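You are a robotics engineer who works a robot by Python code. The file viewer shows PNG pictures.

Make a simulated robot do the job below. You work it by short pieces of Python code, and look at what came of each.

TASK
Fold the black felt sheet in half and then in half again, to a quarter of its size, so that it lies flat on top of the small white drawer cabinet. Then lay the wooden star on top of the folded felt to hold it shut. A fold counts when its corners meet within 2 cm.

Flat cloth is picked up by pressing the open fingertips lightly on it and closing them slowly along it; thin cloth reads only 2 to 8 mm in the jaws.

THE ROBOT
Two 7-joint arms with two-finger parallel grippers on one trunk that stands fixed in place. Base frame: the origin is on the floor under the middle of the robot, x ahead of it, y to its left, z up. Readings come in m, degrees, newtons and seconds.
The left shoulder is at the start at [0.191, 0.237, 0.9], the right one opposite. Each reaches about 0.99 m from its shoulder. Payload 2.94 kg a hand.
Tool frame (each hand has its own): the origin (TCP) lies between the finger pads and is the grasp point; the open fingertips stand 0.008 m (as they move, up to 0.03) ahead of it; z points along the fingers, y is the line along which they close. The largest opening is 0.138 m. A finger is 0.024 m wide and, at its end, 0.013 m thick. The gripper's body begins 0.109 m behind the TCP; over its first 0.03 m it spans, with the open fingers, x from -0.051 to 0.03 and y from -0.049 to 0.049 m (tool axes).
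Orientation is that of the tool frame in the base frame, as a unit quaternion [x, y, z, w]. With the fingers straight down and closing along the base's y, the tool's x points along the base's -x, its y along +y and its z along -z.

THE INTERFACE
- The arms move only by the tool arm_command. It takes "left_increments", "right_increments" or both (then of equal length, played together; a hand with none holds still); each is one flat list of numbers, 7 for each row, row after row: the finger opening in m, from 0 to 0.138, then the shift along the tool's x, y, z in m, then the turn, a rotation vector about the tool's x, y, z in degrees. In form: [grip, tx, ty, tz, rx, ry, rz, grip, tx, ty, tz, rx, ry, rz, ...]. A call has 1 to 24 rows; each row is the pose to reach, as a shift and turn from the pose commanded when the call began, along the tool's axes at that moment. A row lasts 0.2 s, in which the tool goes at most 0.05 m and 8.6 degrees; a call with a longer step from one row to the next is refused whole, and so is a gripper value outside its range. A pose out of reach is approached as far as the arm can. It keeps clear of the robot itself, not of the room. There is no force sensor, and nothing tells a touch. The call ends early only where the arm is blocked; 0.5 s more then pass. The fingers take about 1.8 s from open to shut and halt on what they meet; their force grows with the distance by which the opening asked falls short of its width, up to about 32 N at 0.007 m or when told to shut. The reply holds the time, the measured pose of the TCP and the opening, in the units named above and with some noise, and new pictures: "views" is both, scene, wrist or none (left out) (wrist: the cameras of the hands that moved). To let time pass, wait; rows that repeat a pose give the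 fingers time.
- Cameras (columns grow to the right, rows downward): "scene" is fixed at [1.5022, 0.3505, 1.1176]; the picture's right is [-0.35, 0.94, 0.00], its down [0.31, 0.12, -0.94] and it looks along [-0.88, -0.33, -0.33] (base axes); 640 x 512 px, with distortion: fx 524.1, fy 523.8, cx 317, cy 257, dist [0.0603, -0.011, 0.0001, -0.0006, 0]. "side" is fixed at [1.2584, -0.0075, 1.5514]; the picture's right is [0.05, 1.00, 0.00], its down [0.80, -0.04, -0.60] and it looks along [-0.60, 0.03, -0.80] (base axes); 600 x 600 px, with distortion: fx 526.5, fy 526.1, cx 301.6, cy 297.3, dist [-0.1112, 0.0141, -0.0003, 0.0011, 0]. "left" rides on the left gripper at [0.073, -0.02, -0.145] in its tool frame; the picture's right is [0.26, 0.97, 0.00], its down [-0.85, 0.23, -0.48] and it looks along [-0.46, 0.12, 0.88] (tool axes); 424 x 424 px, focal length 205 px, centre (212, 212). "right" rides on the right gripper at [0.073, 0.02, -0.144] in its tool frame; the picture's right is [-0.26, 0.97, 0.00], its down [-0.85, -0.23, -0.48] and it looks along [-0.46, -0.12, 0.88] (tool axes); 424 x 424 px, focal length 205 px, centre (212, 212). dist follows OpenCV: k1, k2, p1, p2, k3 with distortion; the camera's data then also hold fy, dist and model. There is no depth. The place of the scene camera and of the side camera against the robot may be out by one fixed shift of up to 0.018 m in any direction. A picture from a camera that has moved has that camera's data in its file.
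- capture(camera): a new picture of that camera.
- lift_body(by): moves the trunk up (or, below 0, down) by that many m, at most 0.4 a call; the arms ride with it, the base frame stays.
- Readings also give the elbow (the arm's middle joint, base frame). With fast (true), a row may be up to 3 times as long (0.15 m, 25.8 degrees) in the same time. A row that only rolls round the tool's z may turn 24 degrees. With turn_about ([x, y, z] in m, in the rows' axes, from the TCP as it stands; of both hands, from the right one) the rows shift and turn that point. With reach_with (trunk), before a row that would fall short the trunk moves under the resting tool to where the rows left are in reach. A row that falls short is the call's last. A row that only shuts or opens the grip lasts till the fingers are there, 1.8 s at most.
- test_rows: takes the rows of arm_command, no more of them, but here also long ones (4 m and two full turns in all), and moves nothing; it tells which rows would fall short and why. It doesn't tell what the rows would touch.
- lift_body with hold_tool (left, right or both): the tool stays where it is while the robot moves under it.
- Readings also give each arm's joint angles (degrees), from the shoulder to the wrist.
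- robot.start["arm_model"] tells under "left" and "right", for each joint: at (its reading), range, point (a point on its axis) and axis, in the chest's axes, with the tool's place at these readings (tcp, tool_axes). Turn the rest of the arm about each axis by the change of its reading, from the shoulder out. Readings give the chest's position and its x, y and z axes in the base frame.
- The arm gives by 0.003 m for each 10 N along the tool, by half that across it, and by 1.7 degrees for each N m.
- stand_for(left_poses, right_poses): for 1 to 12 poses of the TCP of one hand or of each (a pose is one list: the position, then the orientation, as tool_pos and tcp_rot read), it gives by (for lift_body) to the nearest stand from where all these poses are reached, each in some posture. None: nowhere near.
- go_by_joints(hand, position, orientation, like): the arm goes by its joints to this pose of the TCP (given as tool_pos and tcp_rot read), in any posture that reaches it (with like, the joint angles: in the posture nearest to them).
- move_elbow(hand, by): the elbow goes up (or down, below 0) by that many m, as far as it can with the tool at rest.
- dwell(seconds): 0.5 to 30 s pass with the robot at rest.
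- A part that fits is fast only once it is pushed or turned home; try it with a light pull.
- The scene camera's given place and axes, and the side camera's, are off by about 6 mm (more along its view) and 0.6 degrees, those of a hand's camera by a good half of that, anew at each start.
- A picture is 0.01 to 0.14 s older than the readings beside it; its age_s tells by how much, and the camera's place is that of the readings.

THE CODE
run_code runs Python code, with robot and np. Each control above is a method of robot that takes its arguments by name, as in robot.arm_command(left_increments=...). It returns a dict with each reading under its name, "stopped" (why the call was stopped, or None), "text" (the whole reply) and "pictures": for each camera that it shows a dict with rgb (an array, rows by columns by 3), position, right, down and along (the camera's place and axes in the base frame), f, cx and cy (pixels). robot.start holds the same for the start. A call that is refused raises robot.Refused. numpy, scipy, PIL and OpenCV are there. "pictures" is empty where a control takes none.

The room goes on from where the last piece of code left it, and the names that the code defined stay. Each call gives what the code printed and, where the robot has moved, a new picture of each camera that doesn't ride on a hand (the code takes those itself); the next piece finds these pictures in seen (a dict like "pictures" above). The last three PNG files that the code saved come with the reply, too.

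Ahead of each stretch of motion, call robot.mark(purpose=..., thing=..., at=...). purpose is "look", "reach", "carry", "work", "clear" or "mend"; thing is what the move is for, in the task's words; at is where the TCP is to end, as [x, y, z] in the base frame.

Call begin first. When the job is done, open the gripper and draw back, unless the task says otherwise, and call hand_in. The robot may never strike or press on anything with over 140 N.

Request:
begin()

```text
The code runs in /workdir/runs/start0.
clock: 0.0
left_tool_pos: [0.614, 0.2096, 1.0016]
left_tcp_rot: [-0.001, 1.0, 0.002, 0.004]
left_grip_width: 0.138
left_joint angles: [145.6, 76.1, -67.1, 105.0, 130.9, -115.4, 73.3]
left_elbow: [0.3985, 0.4742, 1.1017]
right_tool_pos: [0.5799, -0.2987, 0.9329]
right_tcp_rot: [0.002, 1.0, -0.003, 0.002]
right_grip_width: 0.1379
right_joint angles: [125.7, 91.8, -50.9, 119.7, 129.5, -115.2, 69.4]
right_elbow: [0.351, -0.5514, 1.0322]
trunk travel left (down, up): [-0.05, 0.684]
chest position: [0.1763, 0.0018, 0.879]
chest axes: [[0.8998, 0.0001, -0.4363], [0.0, 1.0, 0.0002], [0.4363, -0.0002, 0.8998]]
at 0 s; pictures: scene, side
```

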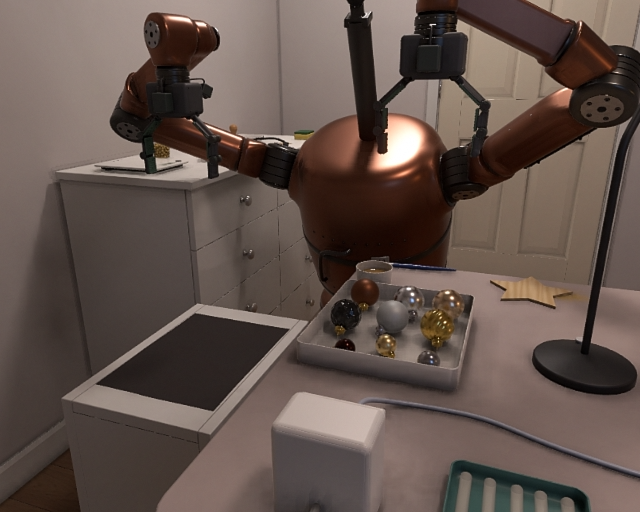

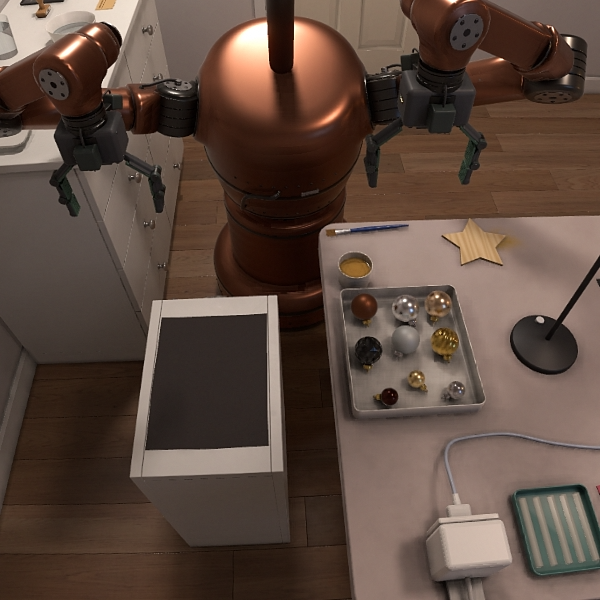

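```python
import cv2, json
from PIL import Image
print(robot.start.keys())
P=robot.start['pictures']
for k,v in P.items():
    print(k,{a:b for a,b in v.items() if a!='rgb'})
print(robot.start['arm_model'])
print(robot.start['text'])
def crop(pic,x0,y0,x1,y1,s,name,gain=1.0):
    im=pic['rgb'][y0:y1,x0:x1].astype(float)
    im=np.clip(255*(im/255)**(1/gain),0,255).astype(np.uint8)
    im=cv2.resize(im,None,fx=s,fy=s,interpolation=cv2.INTER_CUBIC)
    Image.fromarray(im).save(name)
crop(P['scene'],40,280,340,480,4,'a.png',1.3)
crop(P['side'],110,280,310,500,4,'b.png',1.3)
```

```text
dict_keys(['stopped', 'text', 'clock', 'left_tool_pos', 'left_tcp_rot', 'left_grip_width', 'left_joint angles', 'left_elbow', 'right_tool_pos', 'right_tcp_rot', 'right_grip_width', 'right_joint angles', 'right_elbow', 'trunk travel left (down, up)', 'chest position', 'chest axes', 'pictures', 'arm_model'])
scene {'position': array([1.5022, 0.3505, 1.1176]), 'right': array([-0.3511,  0.9363,  0.    ]), 'down': array([ 0.307 ,  0.1151, -0.9447]), 'along': array([-0.8846, -0.3317, -0.3278]), 'f': 524.1, 'cx': 317.0, 'cy': 257.0, 'fy': 523.8, 'dist': array([ 0.0603, -0.011 ,  0.0001, -0.0006,  0.    ]), 'model': 'radial', 'age_s': 0.096}
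right {'position': array([ 0.5066, -0.2786,  1.0778]), 'right': array([ 0.2659,  0.964 , -0.0041]), 'down': array([ 0.8452, -0.2311,  0.4819]), 'along': array([ 0.4636, -0.1317, -0.8762]), 'f': 205.2, 'cx': 212.0, 'cy': 212.0, 'age_s': 0.016}
left {'position': array([0.5416, 0.1889, 1.1471]), 'right': array([-0.2622,  0.965 ,  0.003 ]), 'down': array([0.8457, 0.2283, 0.4823]), 'along': array([ 0.4647,  0.1289, -0.876 ]), 'f': 205.2, 'cx': 212.0, 'cy': 212.0, 'age_s': 0.046}
side {'position': array([ 1.2584, -0.0075,  1.5514]), 'right': array([0.0533, 0.9986, 0.    ]), 'down': array([ 0.7991, -0.0426, -0.5996]), 'along': array([-0.5988,  0.0319, -0.8003]), 'f': 526.5, 'cx': 301.6, 'cy': 297.3, 'fy': 526.1, 'dist': array([-0.1112,  0.0141, -0.0003,  0.0011,  0.    ]), 'model': 'radial', 'age_s': 0.044}
{'left': {'at': [145.6, 76.12, -67.14, 105.02, 130.89, -115.42, 73.3], 'range': [[-66.0, 170.0], [-23.0, 147.0], [-147.0, 147.0], [2.0, 144.0], [-164.0, 164.0], [-115.0, 115.0], [-172.0, 172.0]], 'point': [[-0.0081, 0.1751, -0.0131], [0.0029, 0.2372, 0.0254], [0.0329, 0.315, 0.1006], [0.1063, 0.474, 0.2982], [0.1184, 0.3935, 0.3795], [0.18, 0.2087, 0.5264], [0.2061, 0.209, 0.478]], 'axis': [[0.0105, -0.9554, -0.2952], [-0.8439, -0.1668, 0.5099], [-0.2678, -0.6926, -0.6698], [0.9582, -0.1189, -0.2601], [-0.0277, 0.8666, -0.4982], [-0.8425, -0.2884, -0.455], [-0.474, -0.0043, 0.8805]], 'slides': [False, False, False, False, False, False, False], 'tcp': [0.3019, 0.2098, 0.3001], 'tool_axes': [[-0.8805, -0.001, -0.474], [-0.0029, 1.0, 0.0033], [0.474, 0.0043, -0.8805]]}, 'right': {'at': [125.66, 91.82, -50.89, 119.72, 129.51, -115.22, 69.41], 'range': [[-66.0, 170.0], [-23.0, 147.0], [-147.0, 147.0], [2.0, 144.0], [-164.0, 164.0], [-115.0, 115.0], [-172.0, 172.0]], 'point': [[-0.0082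, -0.1748, -0.0131], [0.0084, -0.2385, 0.0206], [0.0308, -0.3368, 0.07], [0.0898, -0.5512, 0.2124], [0.1078, -0.474, 0.2958], [0.1813, -0.2979, 0.4478], [0.2073, -0.2981, 0.3993]], 'axis': [[-0.0106, -0.9553, 0.2955], [0.6103, -0.2403, -0.7548], [0.1997, -0.8755, 0.4401], [-0.9571, -0.0781, 0.2789], [0.0832, 0.8482, 0.5231], [0.823, -0.3545, 0.4438], [0.4729, -0.0054, -0.8811]], 'slides': [False, False, False, False, False, False, False], 'tcp': [0.3028, -0.2992, 0.2214], 'tool_axes': [[-0.8811, 0.003, -0.4729], [0.0052, 1.0, -0.0033], [0.4729, -0.0054, -0.8811]]}}
clock: 0.0
left_tool_pos: [0.614, 0.2096, 1.0016]
left_tcp_rot: [-0.001, 1.0, 0.002, 0.004]
left_grip_width: 0.138
left_joint angles: [145.6, 76.1, -67.1, 105.0, 130.9, -115.4, 73.3]
left_elbow: [0.3985, 0.4742, 1.1017]
right_tool_pos: [0.5799, -0.2987, 0.9329]
right_tcp_rot: [0.002, 1.0, -0.003, 0.002]
right_grip_width: 0.1379
right_joint angles: [125.7, 91.8, -50.9, 119.7, 129.5, -115.2, 69.4]
right_elbow: [0.351, -0.5514, 1.0322]
trunk travel left (down, up): [-0.05, 0.684]
chest position: [0.1763, 0.0018, 0.879]
chest axes: [[0.8998, 0.0001, -0.4363], [0.0, 1.0, 0.0002], [0.4363, -0.0002, 0.8998]]
at 0 s; pictures: a.png, b.png
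```

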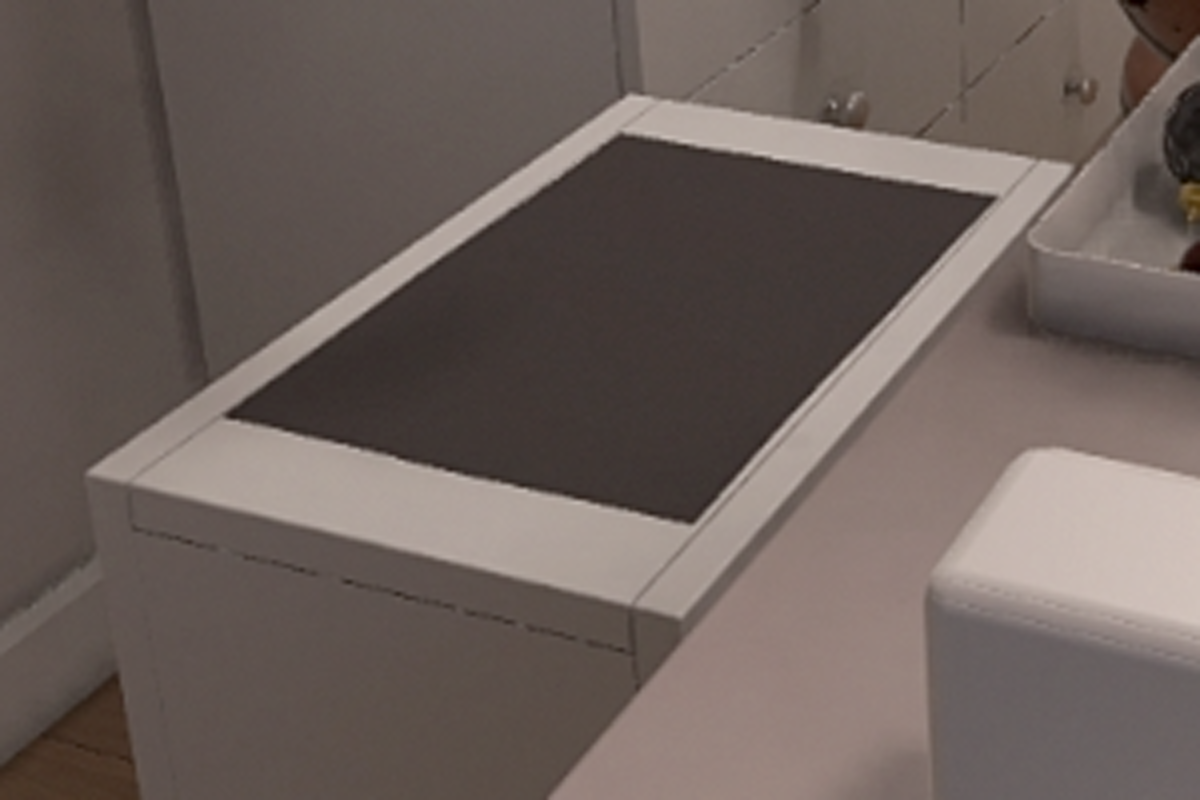

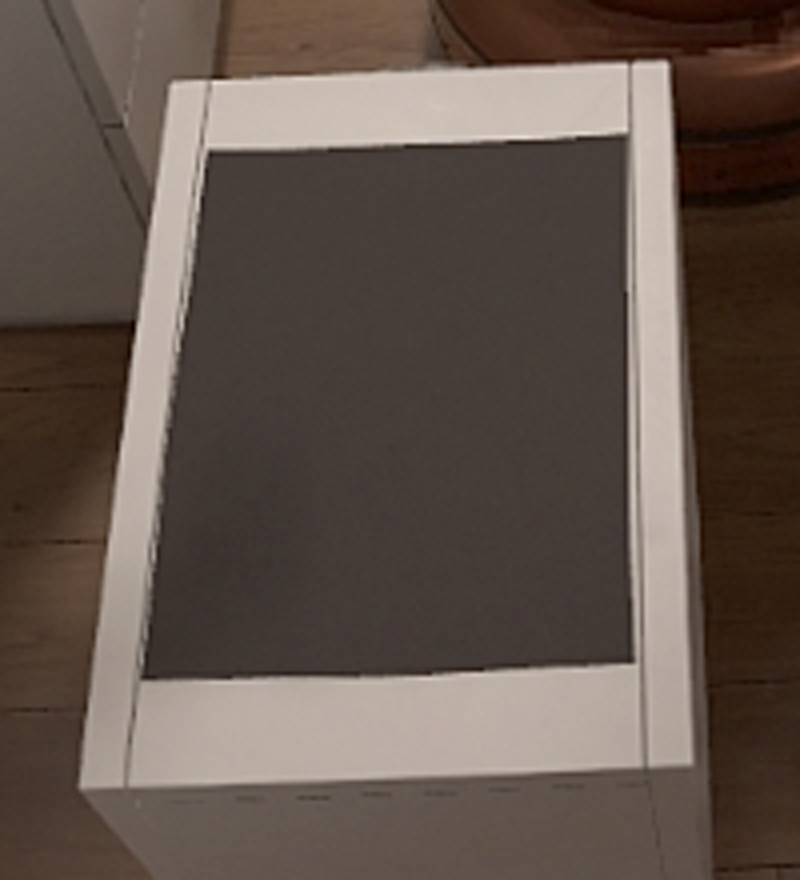

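```python
def ray(pic,u,v):
    K=np.array([[pic['f'],0,pic['cx']],[0,pic.get('fy',pic['f']),pic['cy']],[0,0,1.]])
    d=np.array(pic.get('dist',np.zeros(5)),float)
    x,y=cv2.undistortPoints(np.array([[[u,v]]],float),K,d)[0,0]
    r=x*np.array(pic['right'])+y*np.array(pic['down'])+np.array(pic['along'])
    return np.array(pic['position'],float),r/np.linalg.norm(r)
def proj(pic,p):
    K=np.array([[pic['f'],0,pic['cx']],[0,pic.get('fy',pic['f']),pic['cy']],[0,0,1.]])
    d=np.array(pic.get('dist',np.zeros(5)),float)
    R=np.array([pic['right'],pic['down'],pic['along']])
    q=(np.atleast_2d(p)-pic['position'])@R.T
    return cv2.projectPoints(q.astype(float),np.zeros(3),np.zeros(3),K,d)[0].reshape(-1,2)
def tri(obs):
    A=np.zeros((3,3));b=np.zeros(3);rs=[]
    for pic,u,v in obs:
        o,r=ray(pic,u,v);M=np.eye(3)-np.outer(r,r);A+=M;b+=M@o;rs.append((o,r))
    p=np.linalg.solve(A,b)
    return p,[np.linalg.norm(np.cross(p-o,r)) for o,r in rs]
def onz(pic,u,v,z):
    o,r=ray(pic,u,v);return o+r*(z-o[2])/r[2]
np.set_printoptions(precision=4,suppress=True)
def A(x,y): return (P['scene'],40+(x+.5)/4-.5,280+(y+.5)/4-.5)
def B(x,y): return (P['side'],110+(x+.5)/4-.5,280+(y+.5)/4-.5)
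for n,a,b in [('near-right',(621,133),(207,152)),('near-left',(998,197),(627,133)),('far-left',(692,523),(635,662)),('far-right',(223,415),(141,679)),
   ('cab nr',(630,94),(170,81)),('cab nl',(1075,166),(669,61)),('cab fl',(682,618),(694,765)),('cab fr',(87,474),(80,788))]:
    print(n,*tri([A(*a),B(*b)]))
Image.fromarray(cv2.resize(np.hstack([P['left']['rgb'],P['right']['rgb']]),None,fx=2,fy=2,interpolation=cv2.INTER_CUBIC)).save('c.png')
crop(P['scene'],470,250,640,400,6,'a.png',1.2)
crop(P['side'],420,200,600,380,5,'b.png',1.2)
```

```text
near-right [ 0.5978 -0.2786  0.6155] [np.float64(0.0007537012969377355), np.float64(0.0007537012969376845)]
near-left [ 0.5978 -0.0497  0.6164] [np.float64(0.0011025862170299747), np.float64(0.0011025862170298717)]
far-left [ 0.8977 -0.0506  0.6169] [np.float64(0.0011220269786971152), np.float64(0.0011220269786971068)]
far-right [ 0.8961 -0.2807  0.615 ] [np.float64(0.001271274573619059), np.float64(0.0012712745736195533)]
cab nr [ 0.547  -0.3054  0.6138] [np.float64(0.0009433048610583168), np.float64(0.000943304861058304)]
cab nl [ 0.5498 -0.0256  0.6163] [np.float64(0.0009287611894109877), np.float64(0.0009287611894109321)]
cab fl [ 0.947  -0.025   0.6152] [np.float64(0.000994774262832106), np.float64(0.0009947742628324333)]
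cab fr [ 0.9463 -0.3039  0.6128] [np.float64(0.001168284365813544), np.float64(0.0011682843658134422)]
at 0 s; pictures: c.png, a.png, b.png
```

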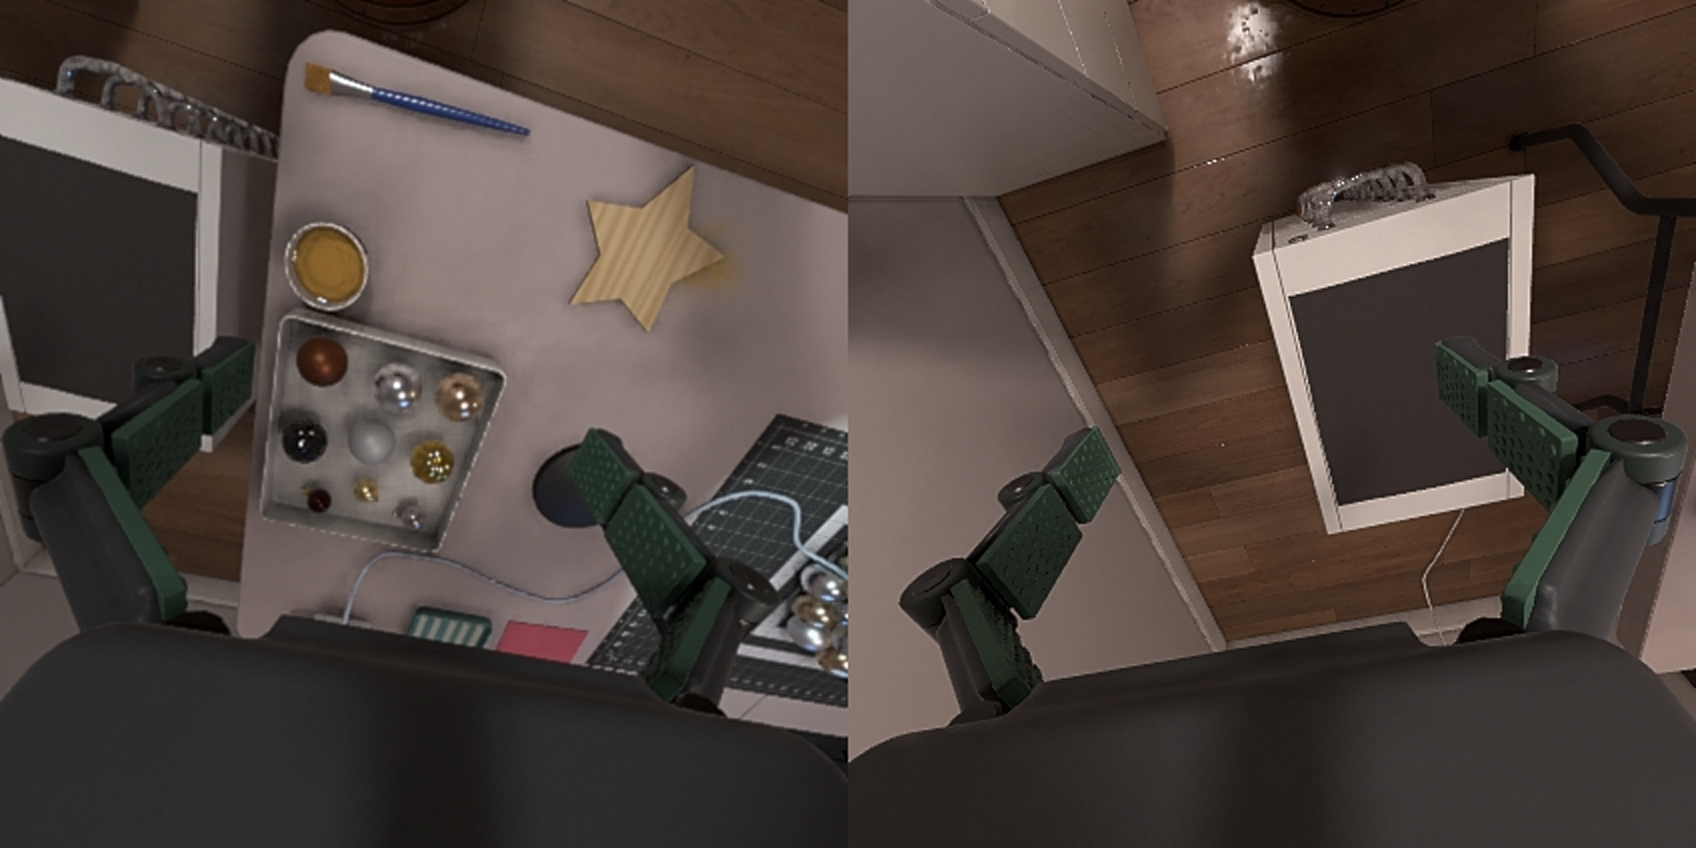

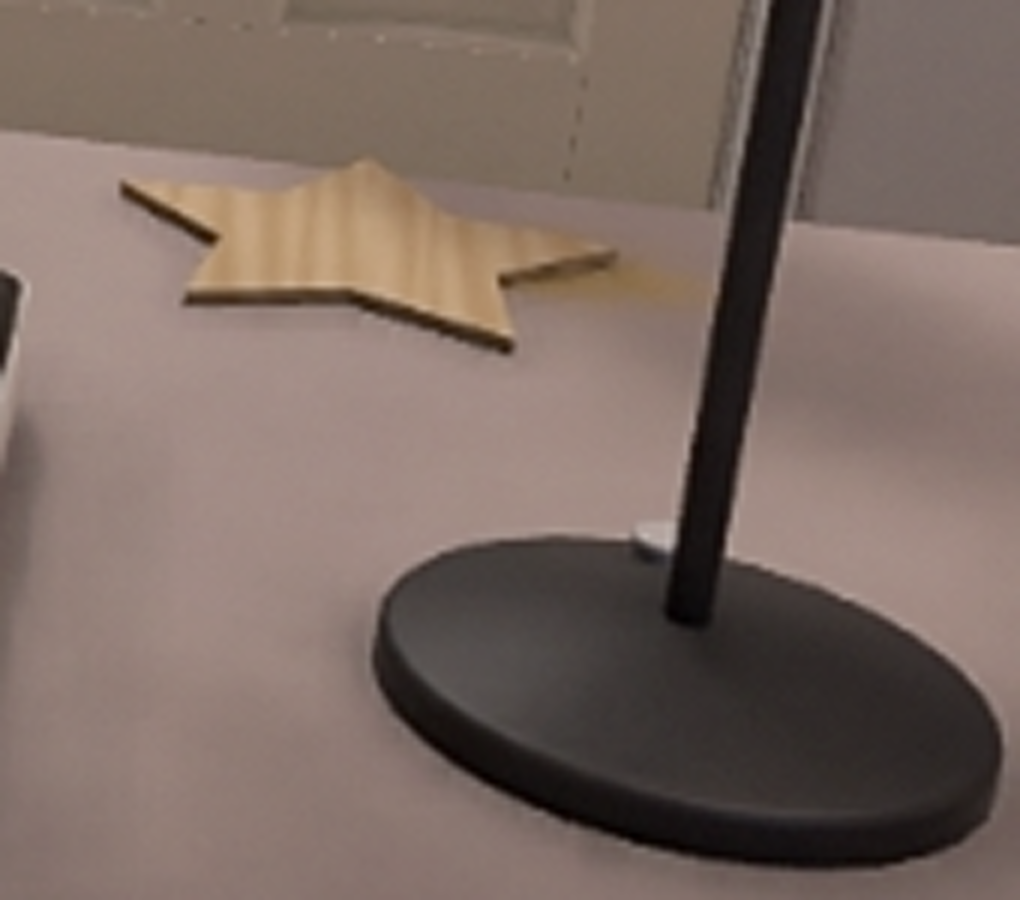

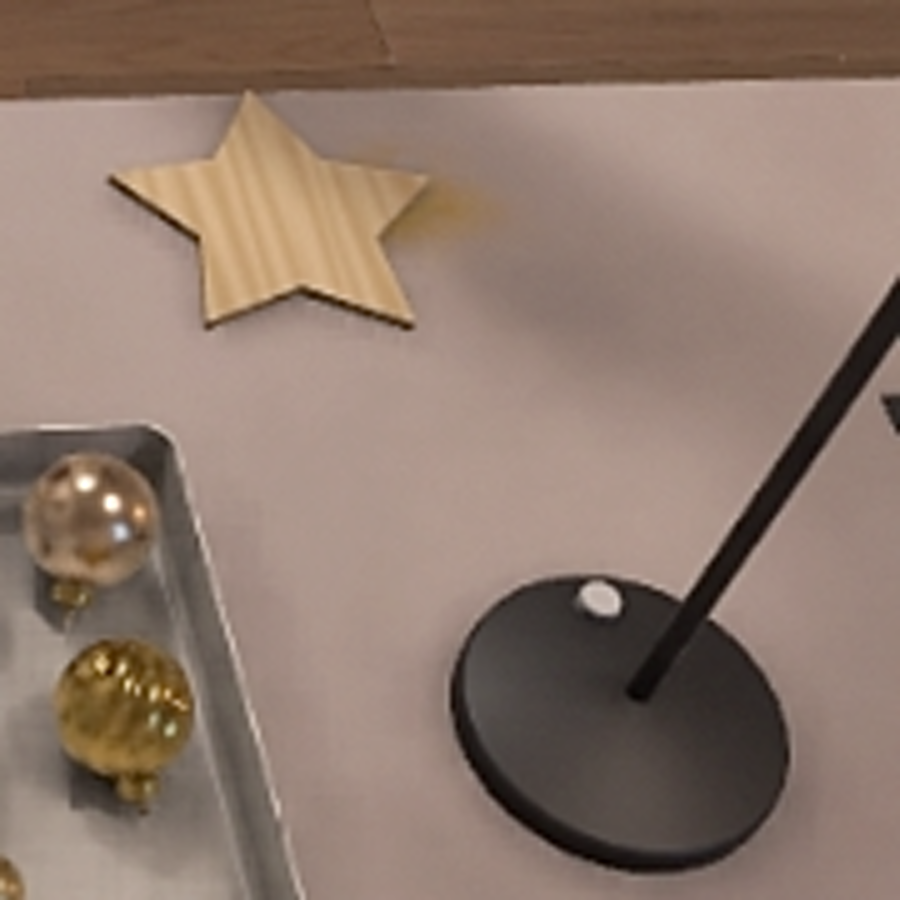

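```python
crop(P['right'],190,70,360,280,5,'a.png',1.2)
crop(P['left'],0,0,212,240,5,'b.png',1.2)
crop(P['left'],260,60,400,200,6,'c.png',1.2)
```

```text
at 0 s; pictures: a.png, b.png, c.png
```

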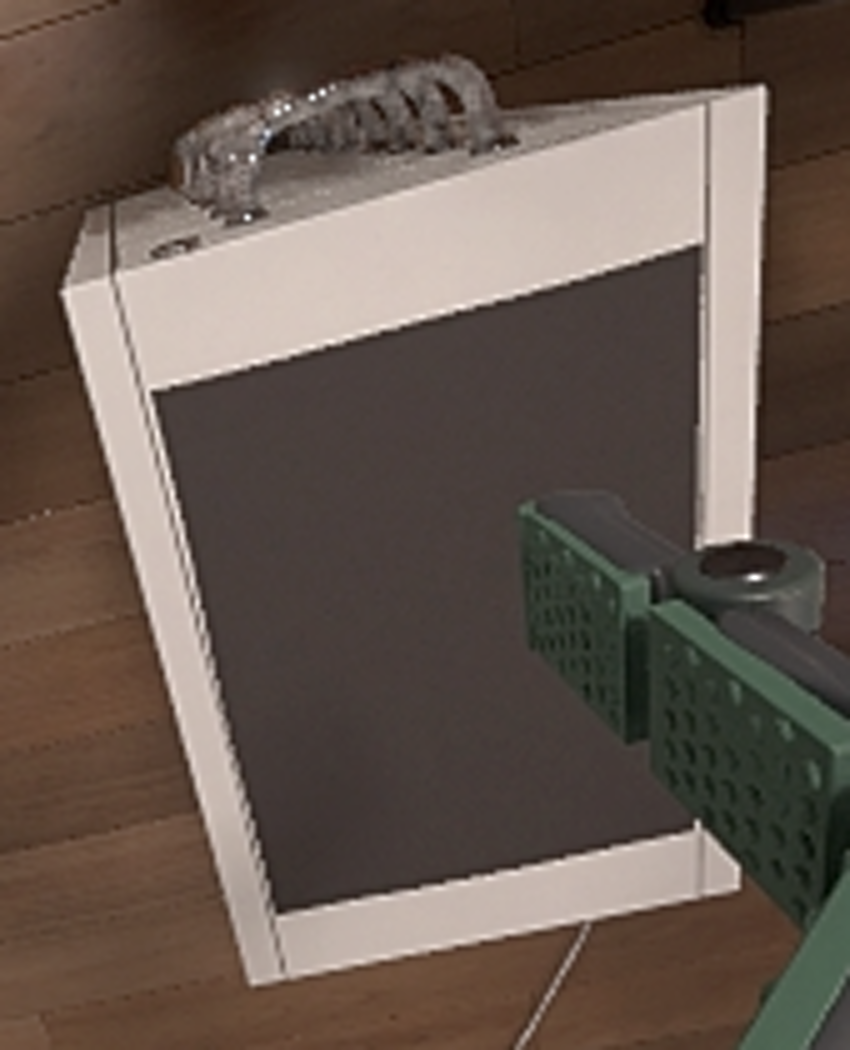

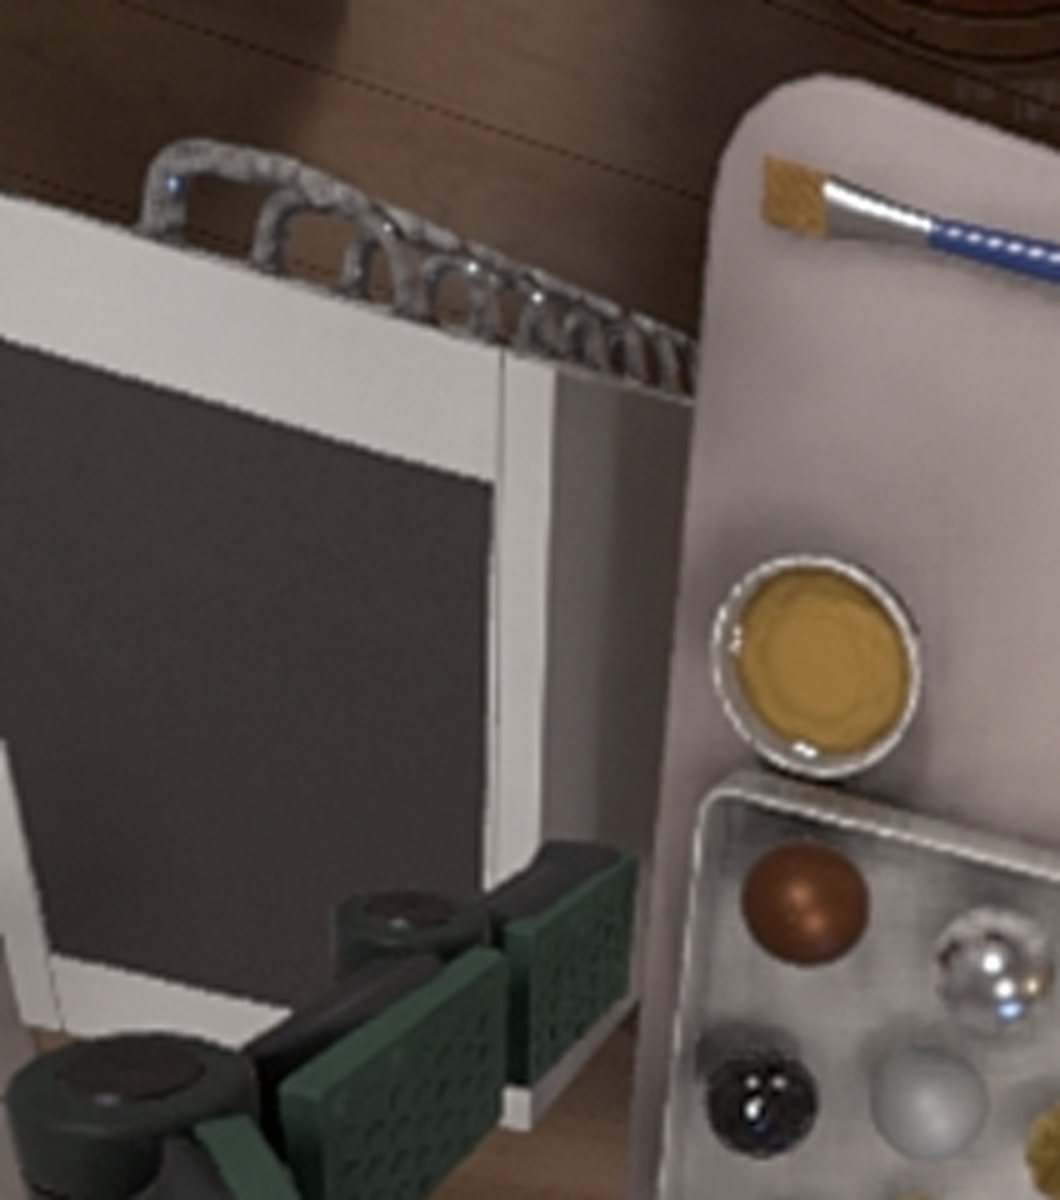

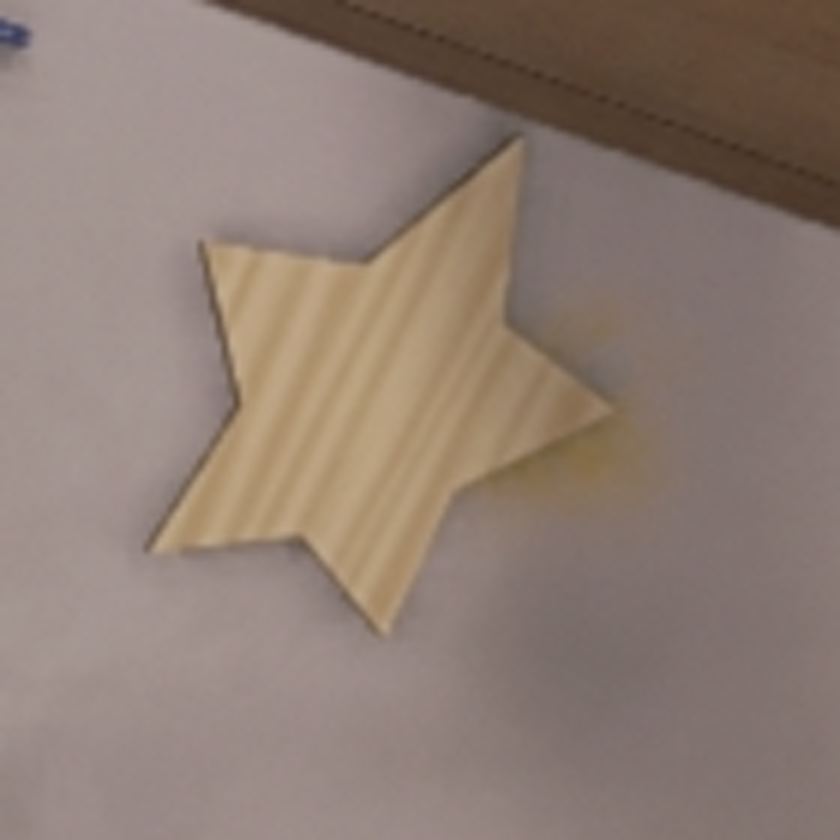

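```python
from scipy.optimize import least_squares
from scipy.spatial.transform import Rotation as Rot
def cc(x0,y0,s): return lambda x,y:(x0+(x+.5)/s-.5,y0+(y+.5)/s-.5)
a=cc(40,280,4);b=cc(110,280,4);r=cc(190,70,5);l=cc(0,0,5);sa=cc(470,250,6);sb=cc(420,200,5);sl=cc(260,60,6)
OBS={
'f_nr':{'scene':a(621,133),'side':b(207,152),'right':r(151,391)},
'f_nl':{'scene':a(998,197),'side':b(627,133),'right':r(703,243),'left':l(494,484)},
'f_fl':{'scene':a(692,523),'side':b(635,662),'right':r(697,828)},
'f_fr':{'scene':a(223,415),'side':b(141,679),'right':r(277,915),'left':l(50,952)},
'c_nr':{'scene':a(630,94),'side':b(170,81),'right':r(62,290)},
'c_nl':{'scene':a(1075,166),'side':b(669,61),'right':r(767,86),'left':l(555,367)},
'c_fl':{'scene':a(682,618),'side':b(694,765),'right':r(740,888),'left':l(529,1128)},
'c_fr':{'scene':a(87,474),'side':b(80,788),'right':r(250,985),'left':l(22,1024)},
's0':{'scene':sa(366,158),'side':sb(248,89),'left':sl(524,135)},
's1':{'scene':sa(620,250),'side':sb(431,177),'left':sl(617,409)},
's2':{'scene':sa(514,340),'side':sb(414,322),'left':sl(386,637)},
's3':{'scene':sa(184,292),'side':sb(207,322),'left':sl(149,552)},
's4':{'scene':sa(120,181),'side':sb(109,175),'left':sl(203,241)},
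'i01':{'side':sb(318,158),'left':sl(505,322)},
'i12':{'scene':sa(499,275),'side':sb(379,235),'left':sl(453,492)},
'i23':{'scene':sa(352,288),'side':sb(301,285),'left':sl(303,537)},
'i34':{'scene':sa(219,234),'side':sb(200,234),'left':sl(241,404)},
'i40':{'side':sb(215,160),'left':sl(369,264)},
}
def adj(pic,d):
    q=dict(pic);R=Rot.from_rotvec(d[3:]).as_matrix()
    q['position']=pic['position']+d[:3]
    for k in('right','down','along'):q[k]=R@pic[k]
    return q
names=list(OBS);cams=['scene','side','left','right']
X0=np.array([tri([(P[c],*uv) for c,uv in OBS[n].items()])[0] for n in names])
def res(x):
    sh=x[:3];D=x[3:27].reshape(4,6);X=x[27:].reshape(-1,3);o=list(sh/0.009)
    C={}
    for i,c in enumerate(cams):
        d=D[i].copy()
        if i<2: o+=list(d[:3]/0.004)+list(d[3:]/np.radians(.35)); d[:3]+=sh
        else: o+=list(d[:3]/0.002)+list(d[3:]/np.radians(.2))
        C[c]=adj(P[c],d)
    for n,p in zip(names,X):
        for c,uv in OBS[n].items(): o+=list((proj(C[c],p)[0]-uv)/0.4)
    for g in (X[:4],X[4:8],X[8:]): o+=list((g[:,2]-g[:,2].mean())/0.0005)
    return np.array(o)
s=least_squares(res,np.r_[np.zeros(27),X0.ravel()],x_scale=0.01)
print(s.cost,s.x[:3]);print(s.x[3:27].reshape(4,6))
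cov=np.linalg.inv(s.jac.T@s.jac);sd=np.sqrt(np.diag(cov))[27:].reshape(-1,3)
X=dict(zip(names,s.x[27:].reshape(-1,3)))
for n,e in zip(names,sd):print(n,X[n],e)
CAL={}
for i,c in enumerate(cams):
    d=s.x[3:27].reshape(4,6)[i].copy()
    if i<2:d[:3]+=s.x[:3]
    CAL[c]=d
```

```text
17.06515924787594 [ 0.0038 -0.0069  0.0052]
[[-0.      0.0012 -0.0012 -0.0063 -0.0022 -0.0036]
 [ 0.0008 -0.0026  0.0022 -0.0008 -0.001  -0.0047]
 [ 0.0002 -0.0009  0.0001  0.0016  0.002   0.0014]
 [-0.0004  0.0013 -0.0003  0.0023  0.0003  0.0024]]
f_nr [ 0.5995 -0.2859  0.6205] [0.0019 0.0023 0.0032]
f_nl [ 0.6017 -0.0558  0.6207] [0.0018 0.0018 0.0032]
f_fl [ 0.9007 -0.0585  0.6207] [0.0027 0.002  0.0032]
f_fr [ 0.8989 -0.2888  0.6208] [0.0027 0.0024 0.0032]
c_nr [ 0.5498 -0.3119  0.6193] [0.0019 0.0024 0.0033]
c_nl [ 0.5512 -0.0319  0.6191] [0.0018 0.0018 0.0032]
c_fl [ 0.9502 -0.0333  0.619 ] [0.0028 0.002  0.0032]
c_fr [ 0.9494 -0.3125  0.6193] [0.0029 0.0025 0.0032]
s0 [0.4576 0.3993 0.7452] [0.002  0.0029 0.0028]
s1 [0.5127 0.468  0.7447] [0.002  0.0032 0.0028]
s2 [0.5942 0.4356 0.7449] [0.002  0.003  0.0028]
s3 [0.5896 0.348  0.7448] [0.0019 0.0026 0.0028]
s4 [0.5049 0.3256 0.7449] [0.0019 0.0026 0.0028]
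i01 [0.5003 0.4206 0.745 ] [0.002  0.003  0.0028]
i12 [0.5471 0.4334 0.7451] [0.002  0.003  0.0028]
i23 [0.572  0.3933 0.7451] [0.0019 0.0028 0.0028]
i34 [0.5415 0.3564 0.7451] [0.0019 0.0027 0.0028]
i40 [0.4977 0.3746 0.7448] [0.0019 0.0028 0.0028]
at 0 s; pictures: none, as the robot has not moved
```

```python
C={c:adj(P[c],CAL[c]) for c in cams}
for uv in [(320,240),(333,400),(354,598),(330,224),(598,216)]: print('table edge',onz(C['side'],*uv,0.74))
print('cup',tri([(C['side'],355,264),(C['scene'],374,266)]))
print('tray corner',tri([(C['side'],353,414),(C['scene'],297,341)]))
print('lamp stem foot',tri([(C['side'],*sb(638,695)),(C['scene'],*sa(688,620))]))
def Rtool(yaw,tilt=0,axis=(0,1,0)):
    R0=np.array([[-1,0,0],[0,1,0],[0,0,-1.]])
    return Rot.from_rotvec(np.radians(tilt)*np.array(axis,float)).as_matrix()@Rot.from_euler('z',yaw,degrees=True).as_matrix()@R0
def Q(R): return list(Rot.from_matrix(R).as_quat())
CMD={h:[np.array(robot.start[h+'_tool_pos']),Rot.from_quat(robot.start[h+'_tcp_rot']).as_matrix(),0.138] for h in('left','right')}
def rows(h,poses):
    p0,R0,_=CMD[h];o=[]
    for p,R,g in poses:
        o+=[float(g)]+list(R0.T@(np.array(p)-p0))+list(Rot.from_matrix(R0.T@R).as_rotvec(degrees=True))
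    return [float(v) for v in o]
print(Rtool(90,-40)[:,2])
pl=[([0.865,-0.083,0.70],Rtool(-90),.06),([0.865,-0.083,0.648],Rtool(-90),.06),([0.76,-0.083,0.75],Rtool(-90,-20),0),([0.65,-0.083,0.66],Rtool(-90,-40),0)]
pr=[([0.865,-0.264,0.70],Rtool(90),.06),([0.865,-0.264,0.648],Rtool(90),.06),([0.76,-0.264,0.75],Rtool(90,-20),0),([0.65,-0.264,0.66],Rtool(90,-40),0)]
t=robot.test_rows(left_increments=rows('left',pl),right_increments=rows('right',pr));print(t['text']);print(t.keys())
t=robot.stand_for(left_poses=[list(p)+Q(R) for p,R,g in pl],right_poses=[list(p)+Q(R) for p,R,g in pr]);print(t['text'])
```

```text
table edge [0.5027 0.0654 0.74  ]
table edge [0.8728 0.0584 0.74  ]
table edge [1.1806 0.0602 0.74  ]
table edge [0.4567 0.0909 0.74  ]
table edge [0.4593 0.7087 0.74  ]
cup (array([0.6115, 0.1235, 0.7855]), [np.float64(0.0002633328860504052), np.float64(0.0002633328860505062)])
tray corner (array([0.9125, 0.0887, 0.7734]), [np.float64(0.00425548598246327), np.float64(0.004255485982463092)])
lamp stem foot (array([0.7892, 0.4585, 0.7634]), [np.float64(0.000436573495068387), np.float64(0.0004365734950683931)])
[ 0.6428  0.     -0.766 ]
left hand would fall short: row 1, 2 (row 1: the arm is stretched; short by 0.023 m and 4.0 degrees; another posture of the arm reaches the last pose; with reach_with the robot looks for a place from which the rows are in reach)
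dict_keys(['stopped', 'text', 'left hand would fall short', 'pictures'])
by: None
at 0 s; pictures: scene, side
```

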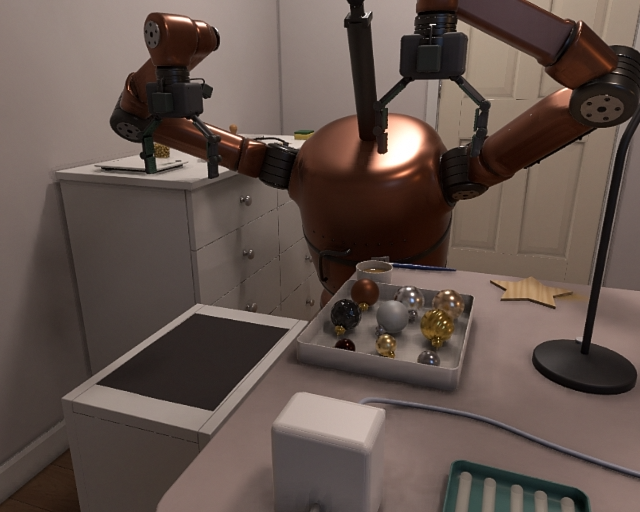

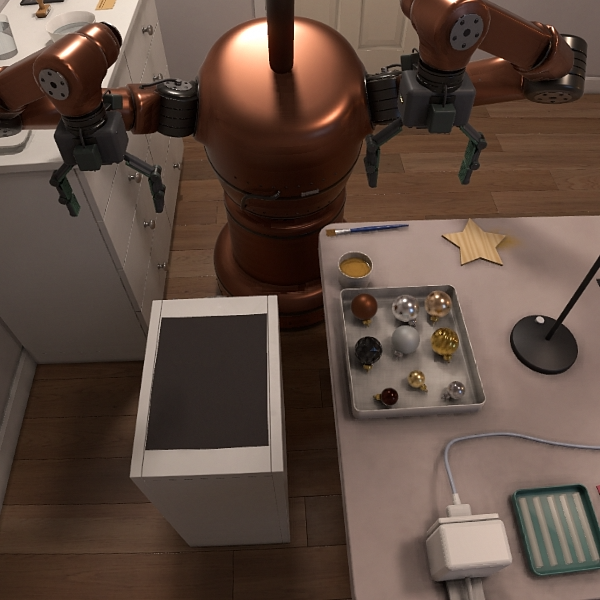

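```python
AM=robot.start['arm_model']
def fk(h,q,cp,ca):
    m=AM[h];T=np.eye(4);pts=[]
    for i in range(7):
        ax=np.array(m['axis'][i]);ax/=np.linalg.norm(ax);pt=np.array(m['point'][i])
        pts.append((T@np.r_[pt,1])[:3])
        R=Rot.from_rotvec(ax*np.radians(q[i]-m['at'][i])).as_matrix()
        M=np.eye(4);M[:3,:3]=R;M[:3,3]=pt-R@pt;T=T@M
    Rc=np.array(ca).T
    p=Rc@(T@np.r_[m['tcp'],1])[:3]+cp
    R=Rc@T[:3,:3]@np.array(m['tool_axes']).T
    return p,R,np.array(pts)@Rc.T+cp
cp0=np.array(robot.start['chest position']);ca0=robot.start['chest axes']
for h in('left','right'):
    p,R,pts=fk(h,robot.start[h+'_joint angles'],cp0,ca0);print(p,R,pts,sep='\n')
for tl in (0,5,8,11,14,18):
    Rl=Rtool(-90,-tl,(1,0,0))
    pl=[([0.86,-0.08,0.68],Rl,.06),([0.86,-0.08,0.648],Rl,.06)]
    t=robot.test_rows(left_increments=rows('left',pl));print(tl,Rl[:,2],t['text'])
    t=robot.stand_for(left_poses=[list(p)+Q(R) for p,R,g in pl]);print(t['text'])
```

```text
[0.5789 0.2113 1.0176]
[[-0.9991 -0.0007  0.0427]
 [-0.0005  1.      0.0037]
 [-0.0427  0.0036 -0.9991]]
[[0.1633 0.1769 0.8708]
 [0.19   0.239  0.9006]
 [0.2498 0.3168 0.9552]
 [0.4021 0.4757 1.1011]
 [0.4484 0.3952 1.169 ]
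 [0.5678 0.2103 1.2744]
 [0.5702 0.2106 1.2194]]
[ 0.5455 -0.2972  0.9463]
[[-0.9991  0.0029  0.0418]
 [ 0.0027  1.     -0.0047]
 [-0.0418 -0.0046 -0.9991]]
[[ 0.1632 -0.173   0.8708]
 [ 0.1928 -0.2367  0.8938]
 [ 0.2346 -0.335   0.9285]
 [ 0.3499 -0.5493  1.0309]
 [ 0.4024 -0.4722  1.0982]
 [ 0.5348 -0.2961  1.203 ]
 [ 0.537  -0.2962  1.148 ]]
0 [ 0.  0. -1.] left hand would fall short: row 1, 2 (row 1: the arm is stretched; short by 0.013 m and 2.0 degrees; the last pose is in reach with the trunk moved by -0.05 m; with reach_with the robot looks for a place from which the rows are in reach)
by: None
5 [ 0.     -0.0872 -0.9962] every row is in reach
by: None
8 [ 0.     -0.1392 -0.9903] every row is in reach
by: None
11 [ 0.     -0.1908 -0.9816] every row is in reach
by: None
14 [ 0.     -0.2419 -0.9703] every row is in reach
by: None
18 [ 0.     -0.309  -0.9511] every row is in reach
by: None
at 0 s; pictures: scene, side
```

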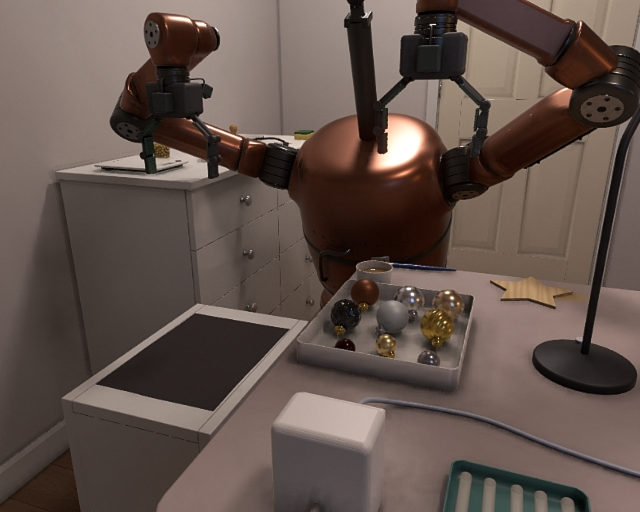

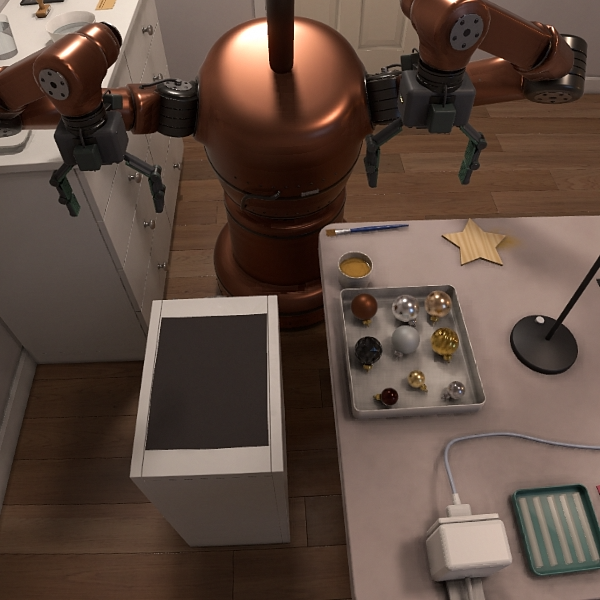

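```python
from scipy.spatial.transform import Slerp
def sm(t): t=np.clip(t,0,1);return t*t*(3-2*t)
def slerp(R0,R1,t): return R0@Rot.from_rotvec(t*Rot.from_matrix(R0.T@R1).as_rotvec()).as_matrix()
def chk(h,poses):
    p,R,g=CMD[h];m=[0,0]
    for p1,R1,g1 in poses:
        m=[max(m[0],np.linalg.norm(p1-p)),max(m[1],np.degrees(Rot.from_matrix(R.T@R1).magnitude()))];p,R=np.array(p1),R1
    return m
LAST={}
def show(r,hs=('left','right')):
    print('t',r['clock'],'stopped',r['stopped'])
    for h in hs:
        if h+'_tool_pos' not in r: continue
        p=np.array(r[h+'_tool_pos']);R=Rot.from_quat(r[h+'_tcp_rot']).as_matrix()
        print(h,p,'err mm',np.round((p-CMD[h][0])*1000,1),'rot err',np.round(Rot.from_matrix(R@CMD[h][1].T).as_rotvec(degrees=True),2),'grip',r[h+'_grip_width'],'q',r[h+'_joint angles'],'elbow',r[h+'_elbow'])
def go(left=None,right=None,views='wrist',**k):
    a={}
    if left: a['left_increments']=rows('left',left)
    if right: a['right_increments']=rows('right',right)
    if views: a['views']=views
    r=robot.arm_command(**a,**k)
    for h,ps in(('left',left),('right',right)):
        if ps: CMD[h]=[np.array(ps[-1][0],float),ps[-1][1],ps[-1][2]]
    show(r,[h for h,ps in(('left',left),('right',right)) if ps]);LAST.update(r)
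    if r['stopped'] or 'short' in r['text']: print(r['text'])
    return r
def test(left=None,right=None):
    a={}
    if left: a['left_increments']=rows('left',left);print('L',chk('left',left))
    if right: a['right_increments']=rows('right',right);print('R',chk('right',right))
    print(robot.test_rows(**a)['text'])
def bez(ps,t):
    ps=[np.array(p,float) for p in ps]
    while len(ps)>1: ps=[a*(1-t)+b*t for a,b in zip(ps,ps[1:])]
    return ps[0]
def ease(n,k=0.6):
    t=np.arange(1,n+1)/n;return k*sm(t)+(1-k)*t
def path(h,ctrl,R1,g1,n,rot=(0,1),gr=(0,1)):
    p0,R0,g0=CMD[h]
    f=lambda t,w:float(np.clip((t-w[0])/(w[1]-w[0]),0,1))
    return [(bez([p0]+list(ctrl),t),slerp(R0,R1,f(t,rot)),g0+(g1-g0)*f(t,gr)) for t in ease(n)]
RL=Rtool(-90,-8,(1,0,0));RR=Rtool(90)
pl=path('left',[[0.72,0.05,0.98],[0.80,-0.07,0.84],[0.858,-0.073,0.69]],RL,0.06,18)
pr=path('right',[[0.70,-0.29,0.90],[0.83,-0.264,0.80],[0.858,-0.264,0.69]],RR,0.06,18)
test(pl,pr)
def tooltip(h,pic,res_,u,v,xplane=0.012):
    p=np.array(res_[h+'_tool_pos']);R=Rot.from_quat(res_[h+'_tcp_rot']).as_matrix()
    o,d=ray(pic,u,v);o=R.T@(o-p);d=R.T@d
    return o+d*(xplane-o[0])/d[0]
print(tooltip('right',P['right'],robot.start,*r(519,511)),tooltip('right',P['right'],robot.start,*r(526,645),-0.012))
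print(tooltip('left',P['left'],robot.start,*l(638,856)),tooltip('left',P['left'],robot.start,*l(632,975),-0.012))
```

```text
L [np.float64(0.03729421350874961), np.float64(6.508706658038216)]
R [np.float64(0.029112833987921985), np.float64(6.498039842603738)]
every row is in reach
[0.012  0.0652 0.003 ] [-0.012   0.0654  0.0057]
[ 0.012  -0.0681  0.0004] [-0.012  -0.0704  0.0088]
at 0 s; pictures: scene, side
```

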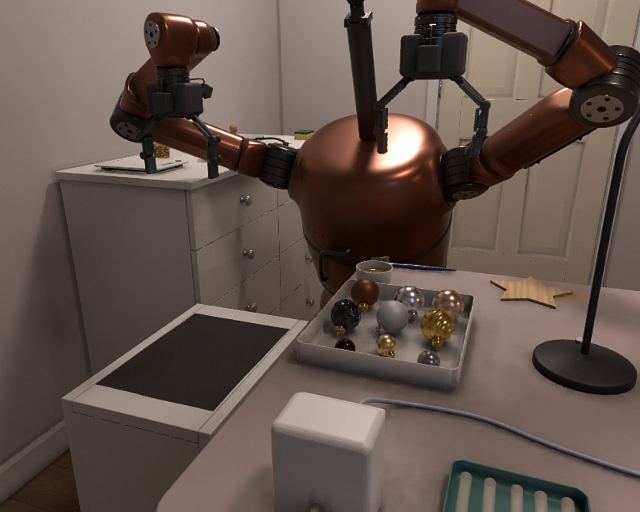

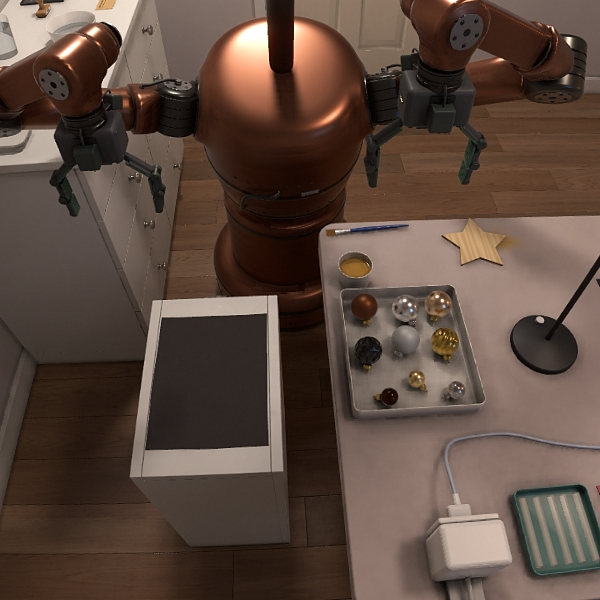

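```python
robot.mark(purpose="reach",thing="black felt sheet, far corners",at=[0.862,-0.264,0.648])
r1=go(pl,pr)
def both(r,name='w.png',s=2,g=1.3):
    im=np.hstack([r['pictures'][h]['rgb'] for h in('left','right') if h in r['pictures']]).astype(float)
    im=(255*(im/255)**(1/g)).astype(np.uint8)
    Image.fromarray(cv2.resize(im,None,fx=s,fy=s,interpolation=cv2.INTER_CUBIC)).save(name)
both(r1);print(r1['text'])
```

```text
t 4.8 stopped None
left [ 0.8578 -0.071   0.6887] err mm [-0.2  2.  -1.3] rot err [ 0.54  0.63 -0.29] grip 0.0604 q [122.7, 35.7, -74.0, 81.4, 98.2, -86.3, -17.4] elbow [0.5598, 0.2652, 0.9736]
right [ 0.8567 -0.2663  0.6876] err mm [-1.3 -2.3 -2.4] rot err [-0.24  0.24  0.32] grip 0.06 q [110.7, 71.6, -68.3, 99.1, 96.6, -93.7, -36.6] elbow [0.4656, -0.4844, 0.9612]
clock: 4.8
left_tool_pos: [0.8578, -0.071, 0.6887]
left_tcp_rot: [0.707, 0.704, -0.05, 0.042]
left_grip_width: 0.0604
left_joint angles: [122.7, 35.7, -74.0, 81.4, 98.2, -86.3, -17.4]
left_elbow: [0.5598, 0.2652, 0.9736]
right_tool_pos: [0.8567, -0.2663, 0.6876]
right_tcp_rot: [0.709, -0.705, 0.0, 0.003]
right_grip_width: 0.06
right_joint angles: [110.7, 71.6, -68.3, 99.1, 96.6, -93.7, -36.6]
right_elbow: [0.4656, -0.4844, 0.9612]
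left joints allow a turn about the tool's z of: [130.0, -220.0]
right joints allow a turn about the tool's z of: [220.0, -120.0]
trunk travel left (down, up): [-0.05, 0.684]
chest position: [0.2445, 0.0005, 0.8771]
chest axes: [[0.8632, 0.0002, -0.5049], [0.0, 1.0, 0.0004], [0.5049, -0.0004, 0.8632]]
at 5 s; pictures: scene, side, w.png
```

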